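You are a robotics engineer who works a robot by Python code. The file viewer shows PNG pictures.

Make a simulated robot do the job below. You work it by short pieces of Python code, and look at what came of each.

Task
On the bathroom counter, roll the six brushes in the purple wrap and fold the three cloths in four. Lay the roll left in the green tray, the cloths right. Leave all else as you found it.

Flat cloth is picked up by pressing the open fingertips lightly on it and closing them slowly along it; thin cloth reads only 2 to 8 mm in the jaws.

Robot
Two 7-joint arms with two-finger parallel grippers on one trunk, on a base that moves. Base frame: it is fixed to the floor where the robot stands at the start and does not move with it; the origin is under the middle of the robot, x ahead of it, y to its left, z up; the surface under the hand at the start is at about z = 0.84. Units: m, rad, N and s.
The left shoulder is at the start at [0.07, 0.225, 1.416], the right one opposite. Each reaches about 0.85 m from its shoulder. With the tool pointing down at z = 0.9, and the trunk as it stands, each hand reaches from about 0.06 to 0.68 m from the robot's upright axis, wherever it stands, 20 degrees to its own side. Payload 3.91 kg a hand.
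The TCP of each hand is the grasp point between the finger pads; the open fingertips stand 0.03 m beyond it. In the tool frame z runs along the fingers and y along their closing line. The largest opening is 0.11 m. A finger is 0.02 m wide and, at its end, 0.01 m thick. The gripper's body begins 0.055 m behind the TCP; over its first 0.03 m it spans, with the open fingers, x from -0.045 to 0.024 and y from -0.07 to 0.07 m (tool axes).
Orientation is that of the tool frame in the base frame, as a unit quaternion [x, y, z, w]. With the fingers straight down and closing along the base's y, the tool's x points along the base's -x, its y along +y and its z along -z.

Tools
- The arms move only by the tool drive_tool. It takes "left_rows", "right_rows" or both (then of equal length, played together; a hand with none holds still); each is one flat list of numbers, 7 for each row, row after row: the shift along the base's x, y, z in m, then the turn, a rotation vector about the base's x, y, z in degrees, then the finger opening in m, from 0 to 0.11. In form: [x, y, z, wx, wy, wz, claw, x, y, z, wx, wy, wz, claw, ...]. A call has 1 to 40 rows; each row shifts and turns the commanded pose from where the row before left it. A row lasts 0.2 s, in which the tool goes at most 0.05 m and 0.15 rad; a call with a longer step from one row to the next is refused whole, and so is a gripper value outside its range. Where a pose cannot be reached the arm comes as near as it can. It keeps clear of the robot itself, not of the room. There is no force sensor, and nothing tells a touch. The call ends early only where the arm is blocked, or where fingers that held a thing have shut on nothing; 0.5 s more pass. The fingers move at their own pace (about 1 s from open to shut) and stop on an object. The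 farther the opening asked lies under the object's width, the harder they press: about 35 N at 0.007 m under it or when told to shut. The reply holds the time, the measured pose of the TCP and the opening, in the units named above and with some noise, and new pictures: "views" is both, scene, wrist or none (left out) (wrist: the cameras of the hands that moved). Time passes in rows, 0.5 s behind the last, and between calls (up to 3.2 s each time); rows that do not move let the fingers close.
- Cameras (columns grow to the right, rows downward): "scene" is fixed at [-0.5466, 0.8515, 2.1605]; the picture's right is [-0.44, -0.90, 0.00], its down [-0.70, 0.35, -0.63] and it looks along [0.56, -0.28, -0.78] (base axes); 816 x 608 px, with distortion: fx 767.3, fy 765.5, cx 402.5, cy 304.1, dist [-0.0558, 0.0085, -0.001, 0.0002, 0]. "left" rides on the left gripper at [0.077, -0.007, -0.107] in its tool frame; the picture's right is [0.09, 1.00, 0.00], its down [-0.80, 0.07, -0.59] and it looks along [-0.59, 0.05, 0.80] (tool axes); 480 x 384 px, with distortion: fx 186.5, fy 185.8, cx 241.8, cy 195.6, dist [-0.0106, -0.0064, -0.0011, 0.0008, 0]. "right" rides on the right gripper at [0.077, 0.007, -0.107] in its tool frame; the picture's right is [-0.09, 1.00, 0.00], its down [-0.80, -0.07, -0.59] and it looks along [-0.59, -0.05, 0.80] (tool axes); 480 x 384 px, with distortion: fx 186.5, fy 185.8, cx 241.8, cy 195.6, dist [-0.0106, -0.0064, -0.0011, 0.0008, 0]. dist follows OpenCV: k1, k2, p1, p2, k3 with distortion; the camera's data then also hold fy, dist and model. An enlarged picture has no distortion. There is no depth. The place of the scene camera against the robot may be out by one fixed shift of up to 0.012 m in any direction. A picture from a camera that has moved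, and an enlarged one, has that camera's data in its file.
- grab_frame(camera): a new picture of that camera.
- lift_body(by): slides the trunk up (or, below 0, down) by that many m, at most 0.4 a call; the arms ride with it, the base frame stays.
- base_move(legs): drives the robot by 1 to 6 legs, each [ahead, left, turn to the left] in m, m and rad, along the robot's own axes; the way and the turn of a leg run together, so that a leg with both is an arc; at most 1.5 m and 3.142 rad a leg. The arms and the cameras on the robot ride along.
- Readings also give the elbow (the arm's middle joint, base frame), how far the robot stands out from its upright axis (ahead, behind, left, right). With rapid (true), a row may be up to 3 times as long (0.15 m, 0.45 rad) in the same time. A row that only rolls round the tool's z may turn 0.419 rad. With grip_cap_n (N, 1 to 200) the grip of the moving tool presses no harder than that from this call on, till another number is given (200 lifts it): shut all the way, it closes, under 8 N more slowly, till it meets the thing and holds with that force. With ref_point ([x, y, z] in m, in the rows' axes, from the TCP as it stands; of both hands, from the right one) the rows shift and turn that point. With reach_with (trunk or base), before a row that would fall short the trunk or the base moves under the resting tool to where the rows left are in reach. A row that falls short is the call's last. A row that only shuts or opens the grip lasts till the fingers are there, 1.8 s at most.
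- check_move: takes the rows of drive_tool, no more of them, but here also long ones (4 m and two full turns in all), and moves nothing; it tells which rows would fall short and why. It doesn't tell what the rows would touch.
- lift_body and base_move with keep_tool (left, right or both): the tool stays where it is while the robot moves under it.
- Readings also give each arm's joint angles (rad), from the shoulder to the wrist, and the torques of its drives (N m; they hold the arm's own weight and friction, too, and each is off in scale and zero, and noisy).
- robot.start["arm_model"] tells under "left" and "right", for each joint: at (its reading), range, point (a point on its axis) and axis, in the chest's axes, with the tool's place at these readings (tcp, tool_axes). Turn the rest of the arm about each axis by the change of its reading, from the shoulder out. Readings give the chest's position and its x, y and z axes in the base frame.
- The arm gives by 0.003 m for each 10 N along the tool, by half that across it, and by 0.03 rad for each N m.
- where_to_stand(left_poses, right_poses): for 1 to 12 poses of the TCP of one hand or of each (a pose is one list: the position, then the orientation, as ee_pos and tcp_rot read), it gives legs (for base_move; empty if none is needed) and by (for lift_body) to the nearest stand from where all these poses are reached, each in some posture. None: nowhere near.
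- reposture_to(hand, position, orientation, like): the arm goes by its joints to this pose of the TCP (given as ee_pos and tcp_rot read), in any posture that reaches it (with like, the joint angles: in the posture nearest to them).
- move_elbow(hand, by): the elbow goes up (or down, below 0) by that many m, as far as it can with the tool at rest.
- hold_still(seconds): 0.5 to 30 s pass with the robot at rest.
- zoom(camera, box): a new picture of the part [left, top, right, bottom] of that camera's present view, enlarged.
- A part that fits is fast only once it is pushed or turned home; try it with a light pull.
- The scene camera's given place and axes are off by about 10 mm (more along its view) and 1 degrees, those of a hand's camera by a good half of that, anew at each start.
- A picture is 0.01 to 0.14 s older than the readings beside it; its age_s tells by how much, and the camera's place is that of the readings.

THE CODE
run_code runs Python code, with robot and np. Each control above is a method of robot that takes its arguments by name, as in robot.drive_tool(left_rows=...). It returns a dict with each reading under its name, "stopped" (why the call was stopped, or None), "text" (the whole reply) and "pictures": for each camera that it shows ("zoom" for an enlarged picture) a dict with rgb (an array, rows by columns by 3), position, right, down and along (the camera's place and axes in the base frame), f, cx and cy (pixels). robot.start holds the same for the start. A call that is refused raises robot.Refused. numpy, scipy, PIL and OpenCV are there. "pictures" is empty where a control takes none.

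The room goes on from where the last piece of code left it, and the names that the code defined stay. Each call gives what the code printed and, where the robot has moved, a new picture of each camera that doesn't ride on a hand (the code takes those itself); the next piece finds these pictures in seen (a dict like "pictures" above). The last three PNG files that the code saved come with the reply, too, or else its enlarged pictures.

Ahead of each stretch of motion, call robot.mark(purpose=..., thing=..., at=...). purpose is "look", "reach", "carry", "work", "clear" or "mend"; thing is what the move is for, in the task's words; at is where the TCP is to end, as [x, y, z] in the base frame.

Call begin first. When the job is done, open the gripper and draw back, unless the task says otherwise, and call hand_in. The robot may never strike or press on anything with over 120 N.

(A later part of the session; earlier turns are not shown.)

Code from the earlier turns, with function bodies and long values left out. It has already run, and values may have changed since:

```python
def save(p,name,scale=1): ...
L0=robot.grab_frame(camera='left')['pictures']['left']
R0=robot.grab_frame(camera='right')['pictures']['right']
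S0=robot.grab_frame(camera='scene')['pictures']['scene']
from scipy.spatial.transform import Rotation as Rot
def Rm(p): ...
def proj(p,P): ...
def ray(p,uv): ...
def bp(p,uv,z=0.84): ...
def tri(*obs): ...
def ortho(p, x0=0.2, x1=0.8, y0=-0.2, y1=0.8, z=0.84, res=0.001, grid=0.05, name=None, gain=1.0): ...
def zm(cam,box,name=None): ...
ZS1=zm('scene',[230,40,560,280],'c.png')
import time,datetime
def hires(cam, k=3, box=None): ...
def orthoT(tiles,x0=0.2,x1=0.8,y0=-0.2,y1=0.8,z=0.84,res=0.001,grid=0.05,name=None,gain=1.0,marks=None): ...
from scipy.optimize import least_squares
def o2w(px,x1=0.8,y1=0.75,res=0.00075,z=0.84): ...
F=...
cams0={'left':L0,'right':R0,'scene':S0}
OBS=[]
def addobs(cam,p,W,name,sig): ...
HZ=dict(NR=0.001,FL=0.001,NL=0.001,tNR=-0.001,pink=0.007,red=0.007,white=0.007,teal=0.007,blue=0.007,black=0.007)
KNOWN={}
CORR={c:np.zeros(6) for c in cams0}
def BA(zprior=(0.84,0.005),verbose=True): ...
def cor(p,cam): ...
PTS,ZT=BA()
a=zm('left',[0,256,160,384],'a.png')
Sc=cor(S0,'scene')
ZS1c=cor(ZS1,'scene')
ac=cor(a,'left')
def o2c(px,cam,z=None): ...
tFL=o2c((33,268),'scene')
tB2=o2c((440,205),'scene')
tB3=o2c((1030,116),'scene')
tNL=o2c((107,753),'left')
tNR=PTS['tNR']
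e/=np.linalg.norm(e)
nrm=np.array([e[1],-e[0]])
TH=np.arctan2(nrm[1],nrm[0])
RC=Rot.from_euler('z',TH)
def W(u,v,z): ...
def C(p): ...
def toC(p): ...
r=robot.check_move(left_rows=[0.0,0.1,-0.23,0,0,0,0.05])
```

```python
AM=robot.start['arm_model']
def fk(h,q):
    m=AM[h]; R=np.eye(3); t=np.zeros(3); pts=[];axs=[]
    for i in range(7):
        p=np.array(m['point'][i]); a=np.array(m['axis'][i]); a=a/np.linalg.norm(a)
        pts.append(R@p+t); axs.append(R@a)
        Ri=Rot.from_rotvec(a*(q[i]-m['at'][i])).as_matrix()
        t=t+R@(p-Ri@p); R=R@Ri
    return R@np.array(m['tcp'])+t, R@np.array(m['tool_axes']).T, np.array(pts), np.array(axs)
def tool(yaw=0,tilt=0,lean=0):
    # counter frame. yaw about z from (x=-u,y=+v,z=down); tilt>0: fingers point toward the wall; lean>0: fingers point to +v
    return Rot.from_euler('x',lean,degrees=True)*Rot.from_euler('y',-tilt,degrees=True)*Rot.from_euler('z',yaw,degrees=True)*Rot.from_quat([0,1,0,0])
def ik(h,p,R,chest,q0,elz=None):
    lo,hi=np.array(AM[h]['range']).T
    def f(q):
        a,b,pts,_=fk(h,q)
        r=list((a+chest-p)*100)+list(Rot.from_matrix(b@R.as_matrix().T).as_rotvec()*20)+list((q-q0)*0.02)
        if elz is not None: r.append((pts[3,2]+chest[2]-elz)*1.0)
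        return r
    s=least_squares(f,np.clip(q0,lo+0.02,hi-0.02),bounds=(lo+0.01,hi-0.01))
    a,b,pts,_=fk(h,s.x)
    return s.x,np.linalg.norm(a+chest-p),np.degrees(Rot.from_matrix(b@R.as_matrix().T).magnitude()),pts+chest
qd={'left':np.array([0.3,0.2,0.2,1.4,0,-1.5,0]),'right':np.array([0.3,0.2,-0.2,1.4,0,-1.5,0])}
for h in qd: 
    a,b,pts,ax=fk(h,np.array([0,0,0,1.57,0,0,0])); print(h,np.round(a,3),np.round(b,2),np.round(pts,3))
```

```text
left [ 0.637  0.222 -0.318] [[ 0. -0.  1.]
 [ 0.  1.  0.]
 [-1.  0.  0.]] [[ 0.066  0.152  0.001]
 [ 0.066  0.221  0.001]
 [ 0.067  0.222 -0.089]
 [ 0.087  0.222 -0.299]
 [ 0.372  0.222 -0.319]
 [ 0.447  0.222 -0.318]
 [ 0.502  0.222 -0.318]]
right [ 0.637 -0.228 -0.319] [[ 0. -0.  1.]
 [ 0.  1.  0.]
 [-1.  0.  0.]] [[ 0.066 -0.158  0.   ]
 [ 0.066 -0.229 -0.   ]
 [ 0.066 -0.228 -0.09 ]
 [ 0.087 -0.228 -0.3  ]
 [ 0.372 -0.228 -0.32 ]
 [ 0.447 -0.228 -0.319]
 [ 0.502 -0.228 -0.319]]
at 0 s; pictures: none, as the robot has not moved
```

```python
for zc in (1.42,1.32,1.22):
    ch=np.array([0.0,0.28,zc]); print('chest',zc)
    for u,t in [(0.64,0),(0.53,0),(0.53,-20),(0.45,-25),(0.42,65),(0.45,65),(0.5,65),(0.40,25),(0.40,-30),(0.40,-45),(0.40,-60),(0.35,0)]:
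        out=[]
        for elz in (zc-0.3,zc-0.1):
            q,e1,e2,pts=ik('left',np.array([u,0.37,0.875]),tool(-90,t),ch,np.array([0.3,0.4,0.2,1.4,0,-1.5,1.5]),elz)
            out.append('e%.3f %.0f q%s el%s j5%s'%(e1,e2,np.round(q,1),np.round(pts[3],2),np.round(pts[4],2)))
        print(u,t,' | '.join(out))
```

```text
chest 1.42
0.64 0 e0.021 6 q[ 1.1 -0.2  2.6  0.2  0.5  0.7  2.4] el[0.32 0.45 1.27] j5[0.57 0.41 1.13] | e0.021 6 q[ 1.1 -0.2  2.6  0.2  0.5  0.7  2.4] el[0.32 0.45 1.27] j5[0.57 0.41 1.13]
0.53 0 e0.012 4 q[ 1.1 -0.4  1.9  0.4  1.   0.2  3. ] el[0.32 0.41 1.29] j5[0.56 0.39 1.13] | e0.012 4 q[ 1.1 -0.4  1.9  0.4  1.   0.2  3. ] el[0.32 0.41 1.29] j5[0.56 0.39 1.13]
0.53 -20 e0.012 4 q[ 1.1 -0.2  2.6  0.3  0.9  0.9  2.7] el[0.33 0.45 1.28] j5[0.56 0.42 1.12] | e0.012 4 q[ 1.1 -0.2  2.6  0.3  0.9  0.9  2.7] el[0.33 0.45 1.28] j5[0.56 0.42 1.12]
0.45 -25 e0.000 0 q[ 1.1 -0.3  2.2  0.3  1.3  0.6  3. ] el[0.32 0.44 1.27] j5[0.55 0.41 1.1 ] | e0.000 0 q[ 1.2 -0.3  2.6  0.7  1.   0.8  2.6] el[0.33 0.41 1.31] j5[0.53 0.42 1.11]
0.42 65 e0.000 0 q[-0.   0.3 -1.1  1.4  0.9 -0.2 -1. ] el[0.06 0.59 1.13] j5[0.18 0.38 0.97] | e0.000 0 q[ 0.8  0.2 -2.6  1.3  1.2 -1.2 -0.1] el[0.27 0.56 1.21] j5[0.22 0.44 0.96]
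0.45 65 e0.000 0 q[ 0.   0.3 -1.1  1.3  0.9 -0.3 -1. ] el[0.08 0.58 1.13] j5[0.21 0.38 0.97] | e0.000 0 q[ 0.9  0.2 -2.6  1.3  1.  -1.2  0.1] el[0.29 0.56 1.23] j5[0.25 0.44 0.97]
0.5 65 e0.000 0 q[ 0.1  0.3 -1.1  1.2  0.8 -0.3 -1. ] el[0.11 0.57 1.13] j5[0.26 0.38 0.97] | e0.000 0 q[ 1.   0.2 -2.6  1.2  0.6 -1.2  0.4] el[0.31 0.55 1.25] j5[0.31 0.43 0.99]
0.4 25 e0.063 27 q[-0.  -0.4 -0.1  1.6  1.5 -1.3  3. ] el[0.08 0.39 1.14] j5[0.37 0.37 1.14] | e0.063 27 q[-0.  -0.4 -0.1  1.6  1.5 -1.3  3. ] el[0.08 0.39 1.14] j5[0.37 0.37 1.14]
0.4 -30 e0.003 1 q[ 1.1 -0.4  2.1  0.5  1.4  0.4  3. ] el[0.31 0.4  1.28] j5[0.53 0.4  1.1 ] | e0.003 1 q[ 1.1 -0.4  2.1  0.5  1.4  0.4  3. ] el[0.31 0.4  1.28] j5[0.53 0.4  1.1 ]
0.4 -45 e0.015 6 q[ 1.1 -0.2  2.6  0.4  1.3  0.9  3. ] el[0.32 0.44 1.27] j5[0.53 0.43 1.07] | e0.015 6 q[ 1.1 -0.2  2.6  0.4  1.3  0.9  3. ] el[0.32 0.44 1.27] j5[0.53 0.43 1.07]
0.4 -60 e0.053 33 q[ 0.8 -0.2 -0.3  0.   1.5 -2.   3. ] el[0.28 0.43 1.23] j5[0.47 0.36 1.02] | e0.053 33 q[ 0.8 -0.2 -0.3  0.   1.5 -2.   3. ] el[0.28 0.43 1.23] j5[0.47 0.36 1.02]
0.35 0 e0.039 19 q[-0.1 -0.4 -0.   1.5  1.5 -1.3  3. ] el[0.07 0.39 1.14] j5[0.35 0.37 1.1 ] | e0.039 19 q[-0.1 -0.4 -0.   1.5  1.5 -1.3  3. ] el[0.07 0.39 1.14] j5[0.35 0.37 1.1 ]
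chest 1.32
0.64 0 e0.001 1 q[ 1.3 -0.2  2.6  0.2  0.8  0.8  2.6] el[0.35 0.45 1.23] j5[0.61 0.42 1.11] | e0.001 1 q[ 1.3 -0.2  2.6  0.2  0.8  0.8  2.6] el[0.35 0.45 1.23] j5[0.61 0.42 1.12]
0.53 0 e0.042 19 q[ 0.6 -0.4  0.3  1.   1.5 -1.3  3. ] el[0.25 0.39 1.11] j5[0.53 0.38 1.08] | e0.042 19 q[ 0.6 -0.4  0.3  1.   1.5 -1.3  3. ] el[0.25 0.39 1.11] j5[0.53 0.38 1.08]
0.53 -20 e0.000 0 q[ 1.3 -0.2  2.5  0.3  1.3  0.9  3. ] el[0.35 0.45 1.22] j5[0.6  0.43 1.1 ] | e0.000 0 q[ 1.3 -0.2  2.5  0.3  1.3  0.9  3. ] el[0.35 0.45 1.23] j5[0.6  0.43 1.1 ]
0.45 -25 e0.012 5 q[ 1.3 -0.4  2.3  0.6  1.5  0.6  3. ] el[0.34 0.4  1.25] j5[0.58 0.41 1.09] | e0.011 4 q[ 1.5 -0.4  2.6  0.9  1.2  0.8  2.7] el[0.35 0.4  1.28] j5[0.56 0.43 1.09]
0.42 65 e0.000 0 q[-0.2  0.4 -0.9  1.8  0.9 -0.4 -1.4] el[0.02 0.6  1.04] j5[0.17 0.38 0.96] | e0.000 0 q[ 0.7  0.5 -2.1  1.7  1.5 -0.9 -0.9] el[0.23 0.63 1.1 ] j5[0.19 0.41 0.93]
0.45 65 e0.000 0 q[-0.2  0.4 -0.9  1.8  0.8 -0.4 -1.3] el[0.03 0.59 1.04] j5[0.2  0.38 0.96] | e0.000 0 q[ 1.1  0.3 -2.6  1.7  1.4 -1.3 -0.4] el[0.31 0.59 1.17] j5[0.25 0.44 0.94]
0.5 65 e0.000 0 q[-0.   0.3 -0.9  1.6  0.7 -0.4 -1.3] el[0.07 0.58 1.03] j5[0.25 0.38 0.96] | e0.000 0 q[ 1.3  0.3 -2.6  1.7  0.7 -1.3  0.3] el[0.34 0.59 1.22] j5[0.32 0.44 0.98]
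0.4 25 e0.039 20 q[-0.1 -0.4 -0.2  1.9  1.5 -1.3  3. ] el[0.05 0.38 1.04] j5[0.33 0.37 1.1 ] | e0.039 20 q[-0.1 -0.4 -0.2  1.9  1.5 -1.3  3. ] el[0.05 0.38 1.04] j5[0.33 0.37 1.1 ]
0.4 -30 e0.018 7 q[ 1.5 -0.4  2.6  0.9  1.3  0.8  2.8] el[0.34 0.4  1.27] j5[0.54 0.43 1.07] | e0.018 7 q[ 1.5 -0.4  2.6  0.9  1.3  0.8  2.8] el[0.34 0.4  1.27] j5[0.54 0.43 1.07]
0.4 -45 e0.056 31 q[ 0.9 -0.3 -0.3  0.   1.5 -2.   3. ] el[0.3  0.42 1.15] j5[0.51 0.35 0.97] | e0.056 31 q[ 0.9 -0.3 -0.3  0.   1.5 -2.   3. ] el[0.3  0.42 1.15] j5[0.51 0.35 0.97]
0.4 -60 e0.060 36 q[ 0.9 -0.3 -0.3  0.   1.5 -2.   3. ] el[0.3  0.42 1.15] j5[0.5  0.35 0.96] | e0.060 36 q[ 0.9 -0.3 -0.3  0.   1.5 -2.   3. ] el[0.3  0.42 1.15] j5[0.5  0.35 0.96]
0.35 0 e0.039 22 q[-0.3 -0.4 -0.2  1.9  1.5 -1.3  3. ] el[0.01 0.38 1.05] j5[0.3  0.37 1.07] | e0.039 22 q[-0.3 -0.4 -0.2  1.9  1.5 -1.3  3. ] el[0.01 0.38 1.05] j5[0.3  0.37 1.07]
chest 1.22
0.64 0 e0.000 0 q[ 1.5 -0.3  2.2  0.4  1.3  0.5  3. ] el[0.36 0.43 1.19] j5[0.63 0.41 1.13] | e0.000 0 q[ 1.5 -0.3  2.2  0.4  1.3  0.5  3. ] el[0.36 0.43 1.19] j5[0.63 0.41 1.13]
0.53 0 e0.058 27 q[ 0.4 -0.4  0.   1.4  1.5 -1.4  3. ] el[0.2  0.39 0.98] j5[0.48 0.37 1.04] | e0.058 27 q[ 0.4 -0.4  0.   1.4  1.5 -1.4  3. ] el[0.2  0.39 0.98] j5[0.48 0.37 1.04]
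0.53 -20 e0.041 31 q[ 1.2 -0.2 -0.3  0.   1.5 -2.   3. ] el[0.34 0.42 1.13] j5[0.6  0.36 1.02] | e0.041 31 q[ 1.2 -0.2 -0.3  0.   1.5 -2.   3. ] el[0.34 0.42 1.13] j5[0.6  0.36 1.02]
0.45 -25 e0.097 44 q[ 0.2 -0.4 -0.   1.6  1.5 -1.4  3. ] el[0.13 0.39 0.95] j5[0.42 0.37 0.99] | e0.097 44 q[ 0.2 -0.4 -0.   1.6  1.5 -1.4  3. ] el[0.13 0.39 0.95] j5[0.42 0.37 0.99]
0.42 65 e0.000 0 q[ 1.1  0.5 -1.9  2.1 -1.5 -1.7  1.8] el[0.31 0.63 1.1 ] j5[0.29 0.36 1.02] | e0.000 0 q[ 1.2  0.5 -2.   2.1 -1.3 -1.7  1.7] el[0.32 0.63 1.12] j5[0.29 0.36 1.02]
0.45 65 e0.000 0 q[ 1.4  0.4 -2.1  2.  -1.5 -1.6  2. ] el[0.35 0.59 1.15] j5[0.31 0.34 1.02] | e0.000 0 q[ 1.4  0.4 -2.1  2.  -1.5 -1.5  2. ] el[0.35 0.59 1.15] j5[0.31 0.34 1.02]
0.5 65 e0.000 0 q[-0.1  0.3 -0.8  2.   0.8 -0.6 -1.5] el[0.06 0.58 0.93] j5[0.25 0.37 0.94] | e0.000 0 q[ 1.2  0.6 -2.3  1.9  1.  -1.2 -0.4] el[0.3  0.65 1.12] j5[0.29 0.43 0.94]
0.4 25 e0.032 19 q[-0.3 -0.4 -0.4  2.2  1.5 -1.2  3. ] el[0.02 0.38 0.95] j5[0.28 0.36 1.06] | e0.032 19 q[-0.3 -0.4 -0.4  2.2  1.5 -1.2  3. ] el[0.02 0.38 0.95] j5[0.28 0.36 1.06]
0.4 -30 e0.096 50 q[-0.1 -0.4 -0.2  1.9  1.5 -1.4  3. ] el[0.05 0.38 0.94] j5[0.33 0.37 0.99] | e0.096 50 q[-0.1 -0.4 -0.2  1.9  1.5 -1.4  3. ] el[0.05 0.38 0.94] j5[0.33 0.37 0.99]
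0.4 -45 e0.124 34 q[ 1.  -0.3 -0.3  0.   1.5 -2.   3. ] el[0.32 0.41 1.08] j5[0.55 0.34 0.93] | e0.124 34 q[ 1.  -0.3 -0.3  0.   1.5 -2.   3. ] el[0.32 0.41 1.08] j5[0.55 0.34 0.93]
0.4 -60 e0.127 41 q[ 1.  -0.3 -0.3  0.   1.5 -2.   3. ] el[0.31 0.41 1.07] j5[0.54 0.34 0.91] | e0.127 41 q[ 1.  -0.3 -0.3  0.   1.5 -2.   3. ] el[0.31 0.41 1.07] j5[0.54 0.34 0.91]
0.35 0 e0.050 29 q[-0.4 -0.4 -0.4  2.3  1.5 -1.2  3. ] el[-0.03  0.38  0.96] j5[0.24 0.36 1.04] | e0.050 29 q[-0.4 -0.4 -0.4  2.3  1.5 -1.2  3. ] el[-0.03  0.38  0.96] j5[0.24 0.36 1.04]
at 0 s; pictures: none, as the robot has not moved
```

```python
for zc in (1.42,1.34,1.26):
    ch=np.array([0.0,0.28,zc]); print('chest',zc)
    for u,t in [(0.64,0),(0.53,0),(0.53,-20),(0.45,-25),(0.42,65),(0.45,65),(0.40,25),(0.40,-30),(0.40,-45),(0.40,-60),(0.35,0)]:
        out=[]
        for elz in (zc-0.3,zc-0.1):
            q,e1,e2,pts=ik('left',np.array([u,0.37,0.875]),tool(-90,t),ch,np.array([0.3,0.4,-0.5,1.2,0,-1.5,-1.5]),elz)
            out.append('e%.3f %.0f q%s el%s j5%s'%(e1,e2,np.round(q,1),np.round(pts[3],2),np.round(pts[4],2)))
        print(u,t,' | '.join(out))
```

```text
chest 1.42
0.64 0 e0.017 4 q[ 0.9 -0.2 -0.1  0.1  0.  -1.  -1.3] el[0.32 0.44 1.26] j5[0.55 0.39 1.11] | e0.017 4 q[ 0.9 -0.2 -0.1  0.1  0.  -1.  -1.3] el[0.32 0.44 1.26] j5[0.55 0.39 1.11]
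0.53 0 e0.000 0 q[ 0.4 -0.1 -0.3  1.   0.  -1.4 -1.3] el[0.19 0.46 1.15] j5[0.46 0.39 1.08] | e0.000 0 q[ 1.2  0.1 -2.   0.8 -1.   0.   0.8] el[0.34 0.51 1.3 ] j5[0.53 0.37 1.14]
0.53 -20 e0.000 0 q[ 0.8 -0.2 -0.1  0.3 -0.  -1.5 -1.4] el[0.29 0.44 1.22] j5[0.53 0.39 1.09] | e0.000 0 q[ 0.9 -0.2 -0.1  0.  -0.3 -1.3 -1.1] el[0.32 0.45 1.26] j5[0.54 0.41 1.09]
0.45 -25 e0.000 0 q[ 0.4 -0.2 -0.2  0.9  0.  -1.7 -1.4] el[0.2  0.45 1.15] j5[0.46 0.38 1.07] | e0.000 0 q[ 0.9 -0.3  0.5  0.   1.3 -1.  -2.6] el[0.31 0.41 1.26] j5[0.52 0.32 1.1 ]
0.42 65 e0.000 0 q[-0.2  0.2 -0.8  1.4  0.8 -0.1 -1.2] el[0.02 0.56 1.13] j5[0.18 0.37 0.98] | e0.000 0 q[ 0.8  0.2 -2.6  1.3  1.2 -1.2 -0.1] el[0.27 0.56 1.21] j5[0.22 0.44 0.96]
0.45 65 e0.000 0 q[-0.2  0.2 -0.8  1.4  0.7 -0.1 -1.2] el[0.03 0.55 1.13] j5[0.21 0.37 0.98] | e0.000 0 q[ 0.9  0.2 -2.6  1.3  1.  -1.2  0.1] el[0.29 0.56 1.23] j5[0.25 0.44 0.97]
0.4 25 e0.000 0 q[-0.2  0.2 -0.6  1.7  0.4 -1.  -1.3] el[0.02 0.55 1.13] j5[0.25 0.39 1.06] | e0.000 0 q[ 1.2  0.4 -2.2  1.7 -0.6 -0.8  1.1] el[0.32 0.61 1.31] j5[0.34 0.4  1.11]
0.4 -30 e0.000 0 q[ 0.2 -0.2 -0.2  1.1  0.1 -1.9 -1.4] el[0.16 0.45 1.14] j5[0.42 0.38 1.06] | e0.000 0 q[ 0.5 -0.3 -0.4  0.5  1.5 -1.8 -2.6] el[0.23 0.42 1.19] j5[0.45 0.31 1.04]
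0.4 -45 e0.000 0 q[ 0.5 -0.2 -0.1  0.7  0.  -1.9 -1.4] el[0.22 0.44 1.17] j5[0.47 0.38 1.04] | e0.000 0 q[ 0.8 -0.3 -0.1  0.   0.9 -1.7 -2.1] el[0.29 0.41 1.24] j5[0.48 0.33 1.05]
0.4 -60 e0.013 3 q[ 0.8 -0.2  0.1  0.1  0.  -1.9 -1.4] el[0.29 0.44 1.22] j5[0.49 0.39 1.03] | e0.013 3 q[ 0.8 -0.2  0.1  0.1  0.  -1.9 -1.4] el[0.29 0.44 1.22] j5[0.49 0.39 1.03]
0.35 0 e0.000 0 q[-0.2  0.1 -0.5  1.7  0.2 -1.5 -1.3] el[0.03 0.51 1.12] j5[0.28 0.39 1.07] | e0.000 0 q[-0.2  0.1 -0.4  1.7  0.1 -1.5 -1.2] el[0.03 0.52 1.12] j5[0.28 0.4  1.07]
chest 1.34
0.64 0 e0.000 0 q[ 0.8 -0.2 -0.1  0.5  0.  -1.4 -1.3] el[0.3  0.45 1.16] j5[0.57 0.39 1.08] | e0.000 0 q[ 1.1 -0.1 -0.3  0.  -0.6 -1.1 -0.8] el[0.34 0.45 1.23] j5[0.59 0.42 1.1 ]
0.53 0 e0.000 0 q[ 0.3 -0.1 -0.3  1.3  0.1 -1.6 -1.3] el[0.18 0.47 1.07] j5[0.46 0.39 1.06] | e0.000 0 q[ 0.7  0.1 -0.5  0.9 -1.5 -1.2  0.2] el[0.27 0.52 1.12] j5[0.54 0.44 1.09]
0.53 -20 e0.000 0 q[ 0.6 -0.2 -0.1  0.9  0.  -1.8 -1.4] el[0.25 0.45 1.11] j5[0.52 0.38 1.06] | e0.000 0 q[ 1.1 -0.3  0.2  0.   1.2 -1.3 -2.5] el[0.33 0.41 1.22] j5[0.56 0.31 1.09]
0.45 -25 e0.000 0 q[ 0.3 -0.1 -0.2  1.2  0.1 -2.  -1.4] el[0.18 0.45 1.07] j5[0.46 0.38 1.05] | e0.000 0 q[ 0.3 -0.2 -0.1  1.2 -0.1 -2.  -1.2] el[0.18 0.44 1.07] j5[0.46 0.39 1.05]
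0.42 65 e0.000 0 q[-0.3  0.3 -0.8  1.7  0.8 -0.3 -1.4] el[-0.    0.58  1.06] j5[0.17 0.37 0.97] | e0.000 0 q[ 0.7  0.5 -2.2  1.6  1.5 -1.  -0.7] el[0.25 0.62 1.13] j5[0.19 0.42 0.93]
0.45 65 e0.000 0 q[-0.2  0.3 -0.7  1.7  0.7 -0.3 -1.4] el[0.01 0.56 1.05] j5[0.2  0.37 0.97] | e0.000 0 q[ 1.1  0.3 -2.6  1.6  1.3 -1.3 -0.3] el[0.31 0.58 1.19] j5[0.25 0.44 0.95]
0.4 25 e0.000 0 q[-0.2  0.3 -0.7  1.9  0.6 -1.2 -1.5] el[0.03 0.57 1.05] j5[0.25 0.38 1.04] | e0.000 0 q[ 1.1  0.6 -1.9  1.9 -0.9 -0.9  1.1] el[0.3  0.65 1.23] j5[0.35 0.4  1.11]
0.4 -30 e0.015 5 q[ 0.2 -0.2 -0.2  1.4 -0.  -2.  -1.3] el[0.13 0.45 1.05] j5[0.41 0.39 1.03] | e0.015 5 q[ 0.2 -0.2 -0.2  1.4 -0.  -2.  -1.3] el[0.13 0.45 1.05] j5[0.41 0.39 1.03]
0.4 -45 e0.025 0 q[ 0.9 -0.3 -0.4  0.   1.2 -2.  -2.5] el[0.29 0.4  1.17] j5[0.5  0.31 1.  ] | e0.025 0 q[ 0.9 -0.1  0.4  0.  -1.2 -2.  -0.2] el[0.31 0.47 1.16] j5[0.52 0.43 0.98]
0.4 -60 e0.023 0 q[ 0.9 -0.2  0.2  0.  -0.3 -2.  -1.1] el[0.31 0.45 1.17] j5[0.52 0.4  0.99] | e0.023 0 q[ 0.9 -0.2  0.2  0.  -0.3 -2.  -1.1] el[0.31 0.45 1.17] j5[0.52 0.4  0.99]
0.35 0 e0.000 0 q[-0.2  0.1 -0.5  1.9  0.3 -1.7 -1.3] el[0.03 0.53 1.04] j5[0.28 0.39 1.06] | e0.000 0 q[-0.2  0.1 -0.5  1.9  0.2 -1.7 -1.2] el[0.03 0.53 1.04] j5[0.28 0.39 1.06]
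chest 1.26
0.64 0 e0.000 0 q[ 0.8 -0.2 -0.2  0.8  0.  -1.6 -1.4] el[0.29 0.45 1.07] j5[0.57 0.39 1.06] | e0.000 0 q[ 1.1 -0.1 -0.4  0.3 -1.1 -1.2 -0.3] el[0.35 0.48 1.15] j5[0.62 0.44 1.09]
0.53 0 e0.000 0 q[ 0.4 -0.1 -0.3  1.5  0.1 -1.8 -1.3] el[0.19 0.47 0.99] j5[0.46 0.39 1.05] | e0.000 0 q[ 0.6  0.  -0.7  1.2  1.3 -2.  -2.2] el[0.25 0.5  1.02] j5[0.48 0.33 1.03]
0.53 -20 e0.010 2 q[ 0.6 -0.2 -0.1  1.1 -0.  -2.  -1.3] el[0.24 0.44 1.02] j5[0.52 0.38 1.04] | e0.010 2 q[ 0.6 -0.2 -0.1  1.1 -0.  -2.  -1.3] el[0.24 0.44 1.02] j5[0.52 0.38 1.04]
0.45 -25 e0.031 11 q[ 0.2 -0.2 -0.2  1.5  0.  -2.  -1.3] el[0.16 0.45 0.98] j5[0.43 0.39 1.02] | e0.031 11 q[ 0.2 -0.2 -0.2  1.5 -0.  -2.  -1.3] el[0.16 0.45 0.98] j5[0.43 0.39 1.02]
0.42 65 e0.000 0 q[-0.3  0.3 -0.8  2.   0.9 -0.4 -1.6] el[-0.01  0.59  0.98] j5[0.17 0.37 0.96] | e0.000 0 q[ 0.5  0.6 -1.8  1.9  1.5 -0.8 -1.2] el[0.19 0.66 1.03] j5[0.18 0.39 0.93]
0.45 65 e0.000 0 q[-0.3  0.3 -0.7  2.   0.8 -0.4 -1.6] el[-0.    0.57  0.98] j5[0.2  0.37 0.96] | e0.000 0 q[ 0.8  0.6 -2.1  1.9  1.5 -1.  -0.9] el[0.26 0.65 1.08] j5[0.22 0.41 0.92]
0.4 25 e0.000 0 q[-0.1  0.4 -0.7  2.1  0.2 -1.5 -0.9] el[0.07 0.62 0.98] j5[0.26 0.41 1.03] | e0.000 0 q[-0.   0.4 -0.8  2.1  0.4 -1.5 -1.1] el[0.07 0.62 0.98] j5[0.26 0.4  1.02]
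0.4 -30 e0.040 16 q[ 0.1 -0.2 -0.2  1.7  0.  -2.  -1.3] el[0.1  0.45 0.97] j5[0.38 0.39 1.  ] | e0.040 16 q[ 0.1 -0.2 -0.2  1.7  0.  -2.  -1.3] el[0.1  0.45 0.97] j5[0.38 0.39 1.  ]
0.4 -45 e0.069 25 q[ 0.1 -0.2 -0.2  1.5  0.  -2.  -1.3] el[0.13 0.44 0.97] j5[0.41 0.39 0.98] | e0.069 25 q[ 0.1 -0.2 -0.2  1.5  0.  -2.  -1.3] el[0.13 0.44 0.97] j5[0.41 0.39 0.98]
0.4 -60 e0.084 3 q[ 1.  -0.2  0.1  0.  -0.  -2.  -1.3] el[0.32 0.43 1.11] j5[0.55 0.37 0.95] | e0.084 3 q[ 1.  -0.2  0.1  0.  -0.  -2.  -1.3] el[0.32 0.43 1.11] j5[0.55 0.37 0.95]
0.35 0 e0.000 0 q[-0.1  0.2 -0.5  2.1  0.2 -1.9 -1.3] el[0.05 0.54 0.96] j5[0.28 0.39 1.04] | e0.000 0 q[ 0.1  0.4 -0.8  2.   0.9 -2.  -1.6] el[0.11 0.59 0.98] j5[0.28 0.37 1.03]
at 0 s; pictures: none, as the robot has not moved
```

```python
ST={}
def upd(r):
    for k,v in r.items():
        if k not in ('pictures','text'): ST[k]=v
    return r
upd(robot.start)
def rep(r=None):
    if r is not None and r.get('stopped'): print('STOPPED',r['stopped'])
    for h in ('left','right'):
        R=RC.inv()*Rot.from_quat(ST[h+'_tcp_rot'])
        print(h,'p',np.round(C(ST[h+'_ee_pos']),4),'z',np.round(R.as_matrix()[:,2],3),'y',np.round(R.as_matrix()[:,1],2),'g',ST[h+'_grip_width'],'el',np.round(C(ST[h+'_elbow']),3),'q',np.round(ST[h+'_joint angles'],2))
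    print('chest',np.round(C(ST['chest position']),3),'t',ST['clock'],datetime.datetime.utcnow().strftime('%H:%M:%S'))
x0,y0,h0=ST['robot x, y, heading']
tgt=W(0.02,0.28,0)[:2]; dth=TH-h0
d=Rot.from_euler('z',-h0).apply([tgt[0]-x0,tgt[1]-y0,0])[:2]
V=np.array([[np.sin(dth)/dth,-(1-np.cos(dth))/dth],[(1-np.cos(dth))/dth,np.sin(dth)/dth]])
al=np.linalg.solve(V,d); print(al,dth)
robot.mark(purpose='reach',thing='brushes and purple wrap',at=list(ST['left_ee_pos']))
t=time.time()
r=upd(robot.base_move(legs=[[float(al[0]),float(al[1]),float(dth)]],keep_tool='both'))
print(r['text']); rep(r); print(time.time()-t)
```

```text
[-0.002658    0.28462596] 0.14622519823948685
clock: 3.4
left_ee_pos: [0.3675, 0.4556, 1.1077]
left_tcp_rot: [0.0, 1.0, 0.0, 0.0]
left_grip_width: 0.11
left_joint angles: [-0.841, 2.21, 0.499, 2.124, -0.986, 0.127, 2.505]
left_joint torques: [10.49, 5.61, 6.44, -0.95, 0.17, -0.21, -0.04]
left_elbow: [0.183, 0.615, 1.527]
right_ee_pos: [0.3683, 0.0728, 1.0054]
right_tcp_rot: [0.003, 1.0, 0.001, 0.0]
right_grip_width: 0.11
right_joint angles: [-0.162, 0.035, -0.374, 2.012, -0.094, -1.847, 0.538]
right_joint torques: [6.68, -1.89, 0.55, 9.74, -0.07, -0.11, 0.16]
right_elbow: [0.049, -0.084, 1.117]
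trunk travel left (down, up): [-0.911, 0.029]
robot x, y, heading: [0.0008, 0.1409, 0.065]
stands out: [0.45, 0.26, 0.54, 0.29]
chest position: [-0.002, 0.1434, 1.4158]
chest axes: [[0.9977, 0.0679, -0.003], [-0.0679, 0.9977, -0.0017], [0.0029, 0.0019, 1.0]]
cut short: leg 1
left p [0.4288 0.3985 1.1077] z [ 0.  0. -1.] y [0.14 0.99 0.  ] g 0.11 el [0.269 0.583 1.527] q [-0.84  2.21  0.5   2.12 -0.99  0.13  2.5 ]
right p [0.3749 0.0195 1.0054] z [ 0.     0.002 -1.   ] y [0.15 0.99 0.  ] g 0.11 el [ 0.037 -0.09   1.117] q [-0.16  0.04 -0.37  2.01 -0.09 -1.85  0.54]
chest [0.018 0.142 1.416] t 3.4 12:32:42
5.761515140533447
at 3 s; pictures: scene
```

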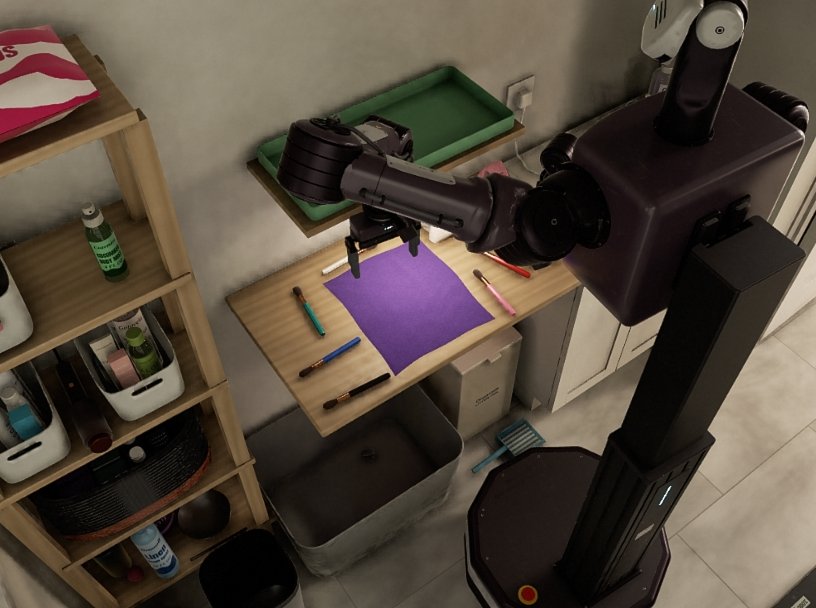

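```python
zz=zm('scene',[330,120,560,292],'a.png')
def base_to(u,v,keep=None):
    x0,y0,h0=ST['robot x, y, heading']
    tgt=W(u,v,0)[:2]; dth=TH-h0
    d=Rot.from_euler('z',-h0).apply([tgt[0]-x0,tgt[1]-y0,0])[:2]
    V=np.array([[np.sin(dth)/dth,-(1-np.cos(dth))/dth],[(1-np.cos(dth))/dth,np.sin(dth)/dth]]) if abs(dth)>1e-4 else np.eye(2)
    al=np.linalg.solve(V,d)
    kw={} if keep is None else dict(keep_tool=keep)
    return upd(robot.base_move(legs=[[float(al[0]),float(al[1]),float(dth)]],**kw))
robot.mark(purpose='reach',thing='black brush',at=list(W(0.40,0.56,1.1)))
r=base_to(0.02,0.28,'right'); print(r['text']); rep(r)
```

```text
clock: 4.6
left_ee_pos: [0.363, 0.4735, 1.108]
left_tcp_rot: [-0.004, 1.0, 0.001, -0.001]
left_grip_width: 0.11
left_joint angles: [-0.841, 2.21, 0.497, 2.124, -0.986, 0.127, 2.505]
left_joint torques: [10.43, 5.7, 6.4, -1.36, 0.13, -0.35, 0.0]
left_elbow: [0.177, 0.633, 1.527]
right_ee_pos: [0.3688, 0.0715, 1.0056]
right_tcp_rot: [0.003, 1.0, 0.002, -0.001]
right_grip_width: 0.11
right_joint angles: [-0.187, 0.033, -0.316, 2.035, -0.094, -1.847, 0.489]
right_joint torques: [6.97, -1.86, -0.02, 8.79, -0.05, -0.17, 0.19]
right_elbow: [0.043, -0.068, 1.118]
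trunk travel left (down, up): [-0.911, 0.029]
robot x, y, heading: [-0.0058, 0.1562, 0.083]
stands out: [0.45, 0.26, 0.54, 0.29]
chest position: [-0.0033, 0.1571, 1.4158]
chest axes: [[0.997, 0.0771, -0.0032], [-0.0771, 0.997, 0.0003], [0.0032, 0.0, 1.0]]
cut short: leg 1
left p [0.4269 0.4168 1.108 ] z [-0.002  0.002 -1.   ] y [0.13 0.99 0.  ] g 0.11 el [0.266 0.601 1.527] q [-0.84  2.21  0.5   2.12 -0.99  0.13  2.5 ]
right p [0.3752 0.0181 1.0056] z [-0.001  0.004 -1.   ] y [0.15 0.99 0.  ] g 0.11 el [ 0.033 -0.073  1.118] q [-0.19  0.03 -0.32  2.04 -0.09 -1.85  0.49]
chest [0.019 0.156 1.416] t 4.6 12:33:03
at 5 s; pictures: scene, a.png
```

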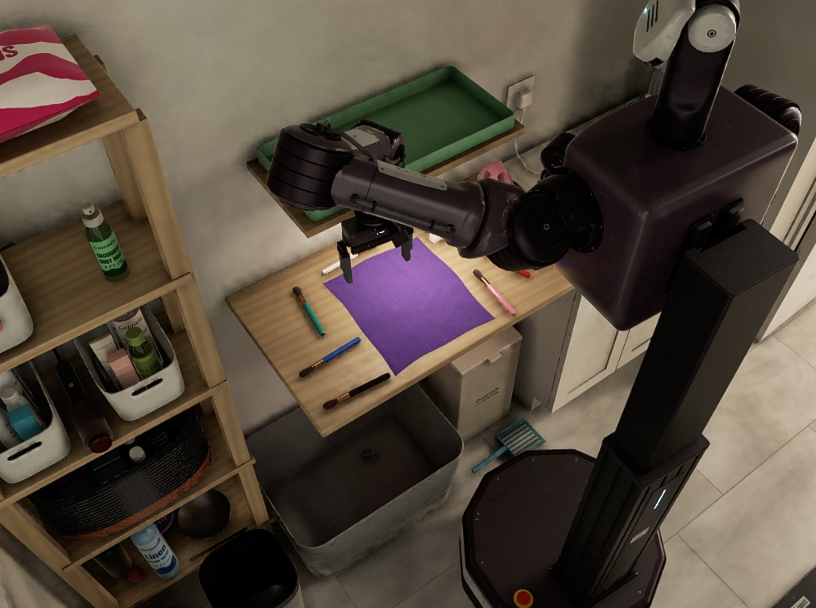

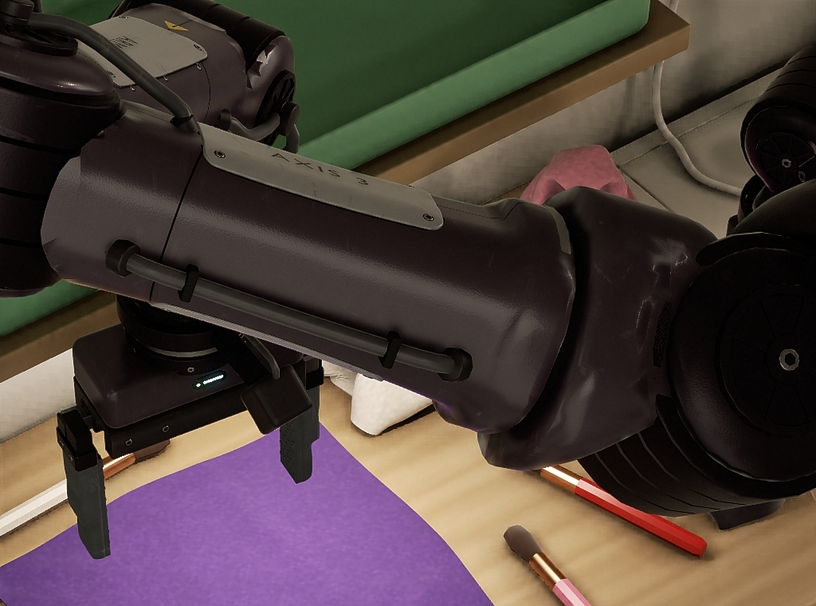

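```python
robot.mark(purpose='reach',thing='black and pink brushes',at=list(W(0.41,0.56,1.108)))
r=base_to(0.02,0.28); print(r['text']); rep(r)
L1=robot.grab_frame(camera='left')['pictures']['left']
R1=robot.grab_frame(camera='right')['pictures']['right']
save(L1,'l.png',2);save(R1,'r.png',2)
```

```text
clock: 6.5
left_ee_pos: [0.3292, 0.6233, 1.1076]
left_tcp_rot: [-0.035, 0.999, -0.001, 0.0]
left_grip_width: 0.11
left_joint angles: [-0.84, 2.208, 0.497, 2.124, -0.986, 0.127, 2.505]
left_joint torques: [9.52, 6.49, 6.75, -0.54, 0.16, -0.17, 0.05]
left_elbow: [0.134, 0.768, 1.527]
right_ee_pos: [0.3591, 0.2218, 1.006]
right_tcp_rot: [-0.028, 1.0, 0.0, 0.0]
right_grip_width: 0.11
right_joint angles: [-0.187, 0.033, -0.318, 2.035, -0.094, -1.847, 0.489]
right_joint torques: [6.71, -2.4, 0.56, 9.22, -0.13, 0.03, 0.13]
right_elbow: [0.043, 0.06, 1.118]
trunk travel left (down, up): [-0.911, 0.029]
robot x, y, heading: [-0.0201, 0.2825, 0.138]
stands out: [0.44, 0.26, 0.54, 0.29]
chest position: [-0.0179, 0.2859, 1.4158]
chest axes: [[0.9906, 0.1367, -0.0028], [-0.1367, 0.9906, -0.0023], [0.0025, 0.0027, 1.0]]
left p [0.4148 0.5699 1.1076] z [-0.    -0.002 -1.   ] y [ 0.07  1.   -0.  ] g 0.11 el [0.242 0.741 1.527] q [-0.84  2.21  0.5   2.12 -0.99  0.13  2.5 ]
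right p [0.3871 0.1683 1.006 ] z [ 0.  0. -1.] y [0.09 1.   0.  ] g 0.11 el [0.051 0.053 1.118] q [-0.19  0.03 -0.32  2.04 -0.09 -1.85  0.49]
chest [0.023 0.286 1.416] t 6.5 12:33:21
at 7 s; pictures: scene, l.png, r.png
```

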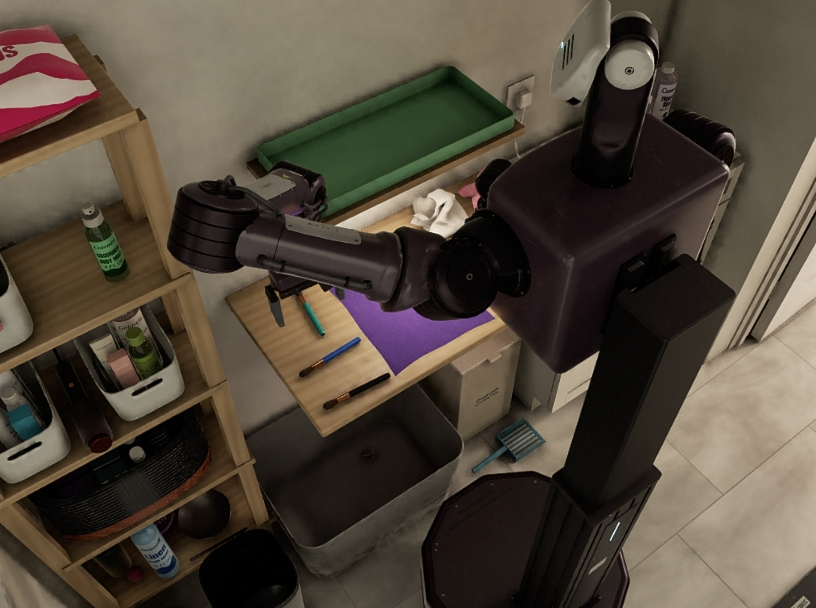

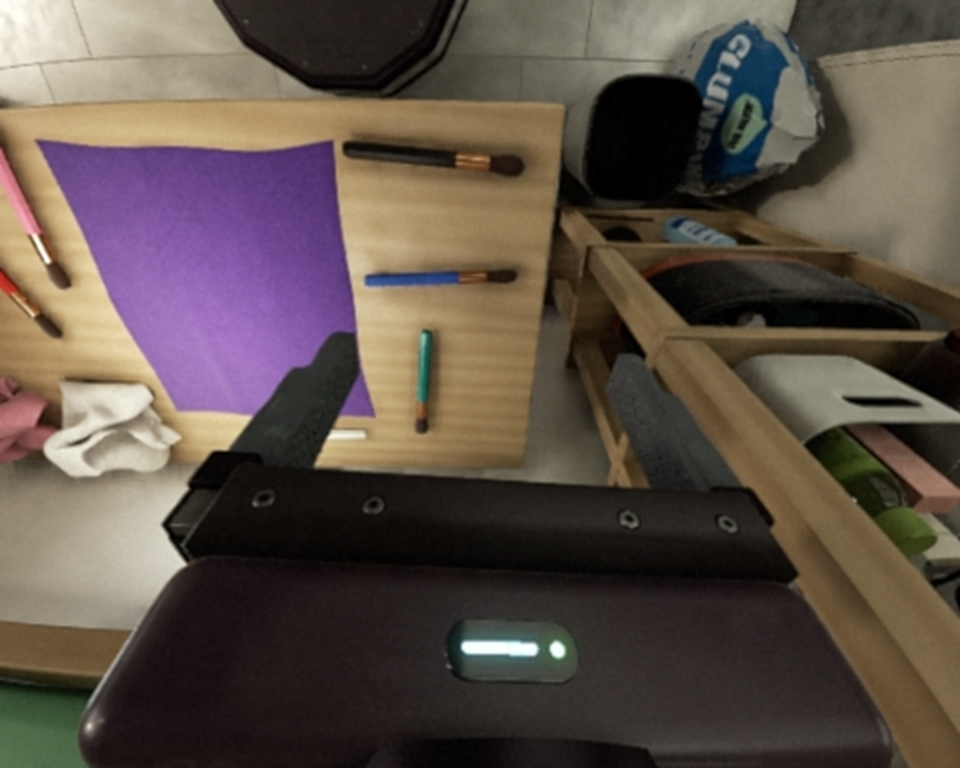

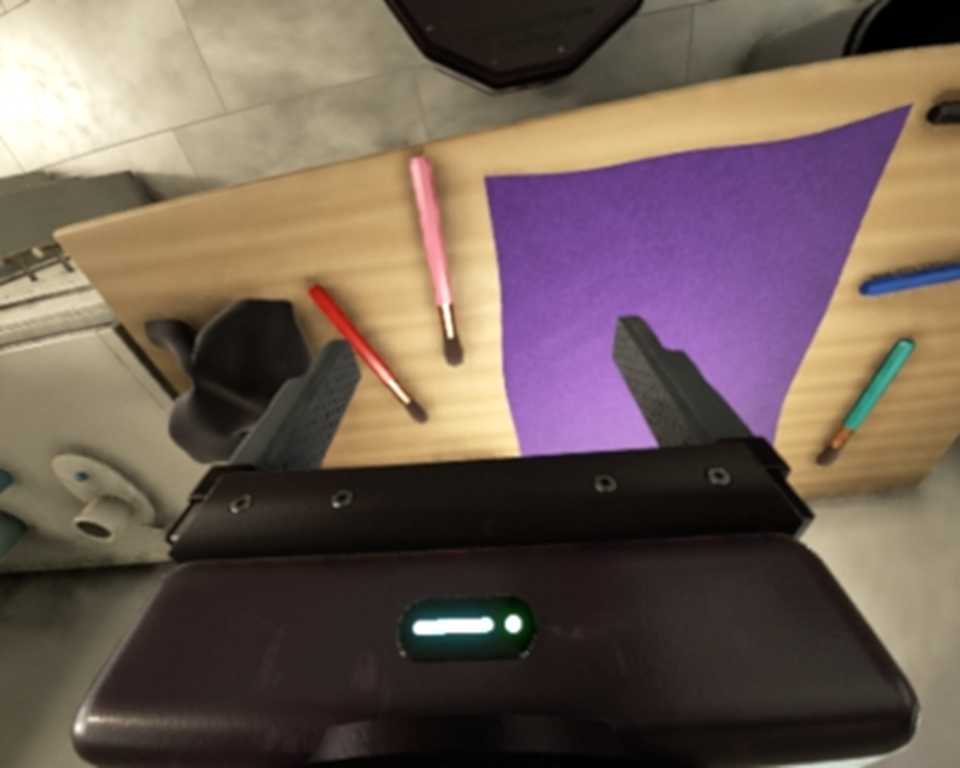

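```python
TL1=hires('left',3,[0,0,320,256]); TR1=hires('right',3,[0,0,480,256])
orthoT(TL1,name='ol.png',y0=-0.15,y1=0.75,res=0.00075);orthoT(TR1,name='or.png',y0=-0.15,y1=0.75,res=0.00075);
zz=zm('scene',[380,140,530,252],'a.png')
```

```text
at 7 s; pictures: ol.png, or.png, a.png
```

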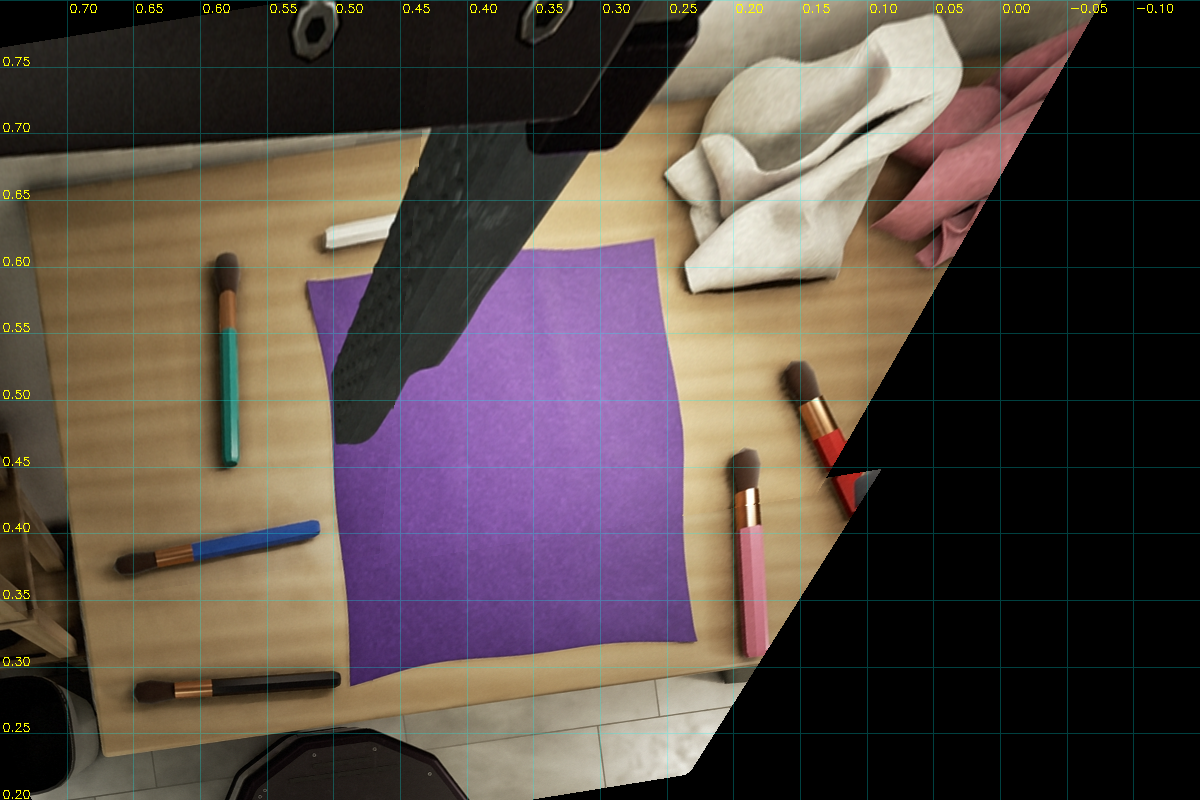

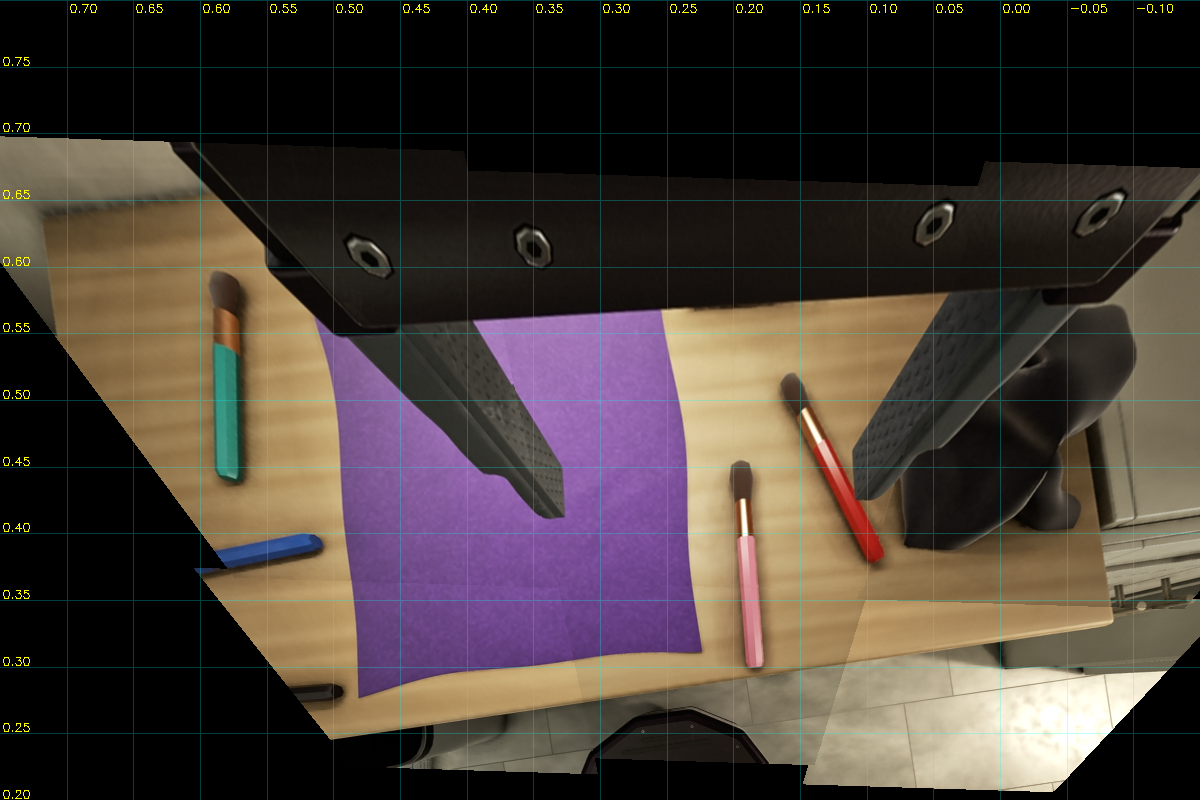

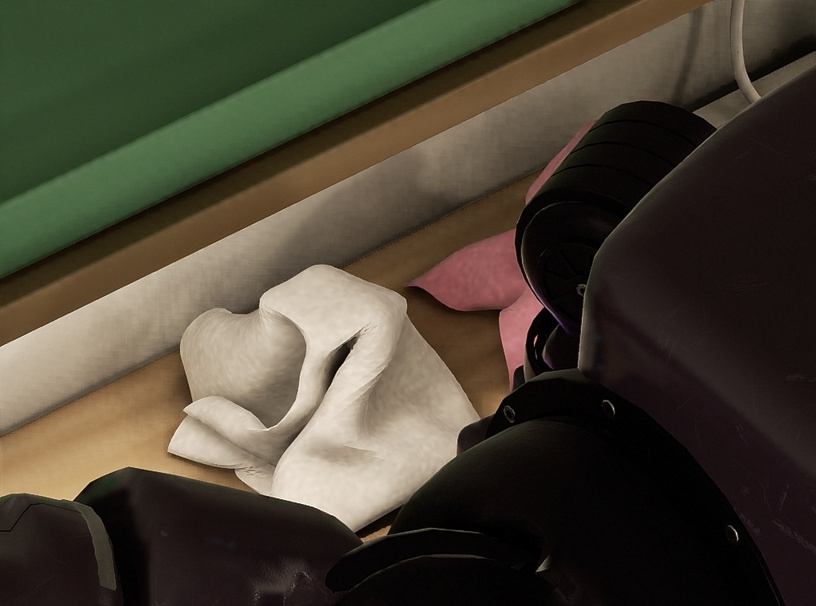

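```python
for n,px in dict(NR=(696,641),FL=(307,282),NL=(350,686),FR=(654,239),pink=(750,527),red=(826,433),teal=(229,329),blue=(193,552),black=(213,688)).items(): addobs('left',L1,o2w(px),n,0.003)
for n,px in dict(NR=(702,653),NL=(358,698),pink=(746,536),red=(816,442),teal=(227,345),grey=(906,544),tNR=(1113,622)).items(): addobs('right',R1,o2w(px),n,0.003)
HZ['FR']=0.001
PTS,ZT=BA()
def chestT():
    Rc=(RC.inv().as_matrix())@np.array(ST['chest axes']).T
    return C(ST['chest position']),Rc
def simj(h,q0,q1,n=10):
    ch,Rc=chestT()
    for s in np.linspace(0,1,n+1):
        a,b,pts,_=fk(h,q0+(q1-q0)*s); P=pts@Rc.T+ch
        print('%.1f'%s,'tcp',np.round(Rc@a+ch,3),'z',np.round(Rc@b[:,2],2),'el',np.round(P[3],2),'j5',np.round(P[4],2),'j6',np.round(P[5],2))
ch,Rc=chestT()
q0=np.array(ST['left_joint angles'])
q1,e1,e2,pts=ik('left',np.array([0.355,0.51,1.06]),tool(-90,10),ch,np.array([0,0.4,-0.3,1.8,0,-1.5,-1.5]),1.13); print(q1,e1,e2)
simj('left',q0,q1)
```

```text
cost 11.731644872392394 zt 0.8393701093804121 0.0034228780057012154
left [-0.0003 -0.0036 -0.0031  0.005   0.001  -0.0035] [0.0036 0.0038 0.0038 0.0054 0.0039 0.0029]
right [ 0.0013  0.0025 -0.0006 -0.0019 -0.0014  0.0034] [0.0036 0.0037 0.0039 0.0053 0.0037 0.0029]
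scene [-0.0062 -0.0056  0.0123  0.0105 -0.0098  0.0153] [0.0075 0.0079 0.0064 0.0049 0.0047 0.0033]
FL [0.5807 0.5197 0.8407] [0.0052 0.004  0.0036]
FR [0.6146 0.2598 0.8404] [0.0062 0.0053 0.0037]
NL [0.2795 0.485  0.8399] [0.0043 0.0035 0.0036]
NR [0.3133 0.2251 0.84  ] [0.0043 0.0036 0.0035]
black [0.2771 0.5893 0.8467] [0.0043 0.0036 0.0036]
blue [0.3766 0.6042 0.8467] [0.0045 0.0038 0.0036]
grey [0.393  0.072  0.8421] [0.0045 0.0037 0.0039]
pink [0.3982 0.1922 0.8462] [0.0045 0.0037 0.0035]
red [0.468  0.1381 0.846 ] [0.0047 0.0038 0.0036]
tNR [ 0.3351 -0.0867  0.8386] [0.0044 0.0041 0.0037]
teal [0.5417 0.5783 0.8455] [0.0051 0.004  0.0036]
white [0.6223 0.4148 0.8473] [0.0055 0.0042 0.0037]
[-0.44336498  0.06223482 -0.04262877  2.37877821  0.15021234 -1.7633324  -1.64703679] 4.6732406355955335e-07 0.00011834618956231063
0.0 tcp [0.411 0.567 1.109] z [ 0.  0. -1.] el [0.24 0.74 1.53] j5 [0.4  0.56 1.37] j6 [0.41 0.57 1.3 ]
0.1 tcp [0.435 0.577 1.102] z [ 0.21 -0.09 -0.97] el [0.2  0.78 1.49] j5 [0.38 0.6  1.36] j6 [0.4  0.59 1.29]
0.2 tcp [0.456 0.588 1.1  ] z [ 0.4  -0.12 -0.91] el [0.15 0.8  1.45] j5 [0.36 0.64 1.34] j6 [0.38 0.61 1.27]
0.3 tcp [0.47  0.602 1.101] z [ 0.57 -0.09 -0.82] el [0.11 0.81 1.41] j5 [0.33 0.65 1.32] j6 [0.36 0.62 1.26]
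0.4 tcp [0.475 0.617 1.102] z [ 0.68  0.01 -0.74] el [0.07 0.8  1.36] j5 [0.31 0.66 1.29] j6 [0.35 0.62 1.24]
0.5 tcp [0.47  0.631 1.099] z [ 0.71  0.13 -0.69] el [0.03 0.78 1.31] j5 [0.29 0.65 1.26] j6 [0.33 0.61 1.23]
0.6 tcp [0.455 0.637 1.091] z [ 0.68  0.25 -0.69] el [0.01 0.75 1.26] j5 [0.27 0.64 1.24] j6 [0.33 0.59 1.22]
0.7 tcp [0.433 0.631 1.078] z [ 0.58  0.32 -0.75] el [-0.01  0.7   1.21] j5 [0.26 0.61 1.22] j6 [0.32 0.57 1.22]
0.8 tcp [0.406 0.608 1.064] z [ 0.45  0.31 -0.84] el [-0.02  0.65  1.18] j5 [0.25 0.58 1.21] j6 [0.32 0.55 1.22]
0.9 tcp [0.379 0.566 1.055] z [ 0.31  0.2  -0.93] el [-0.03  0.59  1.15] j5 [0.25 0.54 1.21] j6 [0.32 0.53 1.23]
1.0 tcp [0.355 0.507 1.059] z [ 0.17 -0.   -0.99] el [-0.02  0.53  1.14] j5 [0.25 0.5  1.22] j6 [0.32 0.51 1.25]
at 7 s; pictures: none, as the robot has not moved
```

```python
robot.mark(purpose='reach',thing='black brush',at=list(W(0.355,0.51,1.06)))
r=upd(robot.reposture_to(hand='left',position=list(W(0.355,0.51,1.06)),orientation=list((RC*tool(-90,10)).as_quat()),like=list(q1))); rep(r)
TL2=hires('left',3,[0,0,480,256])
robot.mark(purpose='reach',thing='black and pink brushes',at=list(W(0.355,0.51,0.97)))
r=upd(robot.lift_body(by=-0.09)); rep(r)
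TL3=hires('left',3,[0,0,480,256]); TR3=hires('right',3,[0,0,480,256])
orthoT(TL2,name='ol.png',y0=-0.15,y1=0.75,res=0.00075);orthoT(TL3,name='ol3.png',y0=-0.15,y1=0.75,res=0.00075);orthoT(TR3,name='or.png',y0=-0.15,y1=0.75,res=0.00075);
```

```text
left p [0.3545 0.5101 1.0599] z [ 0.168  0.001 -0.986] y [0.99 0.   0.17] g 0.11 el [-0.023  0.523  1.138] q [-0.45  0.05 -0.03  2.39  0.12 -1.77 -1.63]
right p [0.3867 0.1666 1.0058] z [ 0.     0.002 -1.   ] y [0.09 1.   0.  ] g 0.11 el [0.051 0.053 1.118] q [-0.18  0.03 -0.32  2.03 -0.09 -1.85  0.49]
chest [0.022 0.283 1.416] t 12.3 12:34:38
left p [0.3544 0.5104 0.9705] z [ 0.168  0.001 -0.986] y [0.99 0.   0.17] g 0.11 el [-0.023  0.523  1.048] q [-0.45  0.05 -0.03  2.39  0.12 -1.77 -1.63]
right p [0.3873 0.1667 0.9167] z [ 0.     0.002 -1.   ] y [0.09 1.   0.  ] g 0.11 el [0.052 0.054 1.028] q [-0.18  0.03 -0.32  2.03 -0.1  -1.85  0.49]
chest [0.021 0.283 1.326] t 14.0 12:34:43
at 14 s; pictures: scene, ol.png, ol3.png, or.png
```

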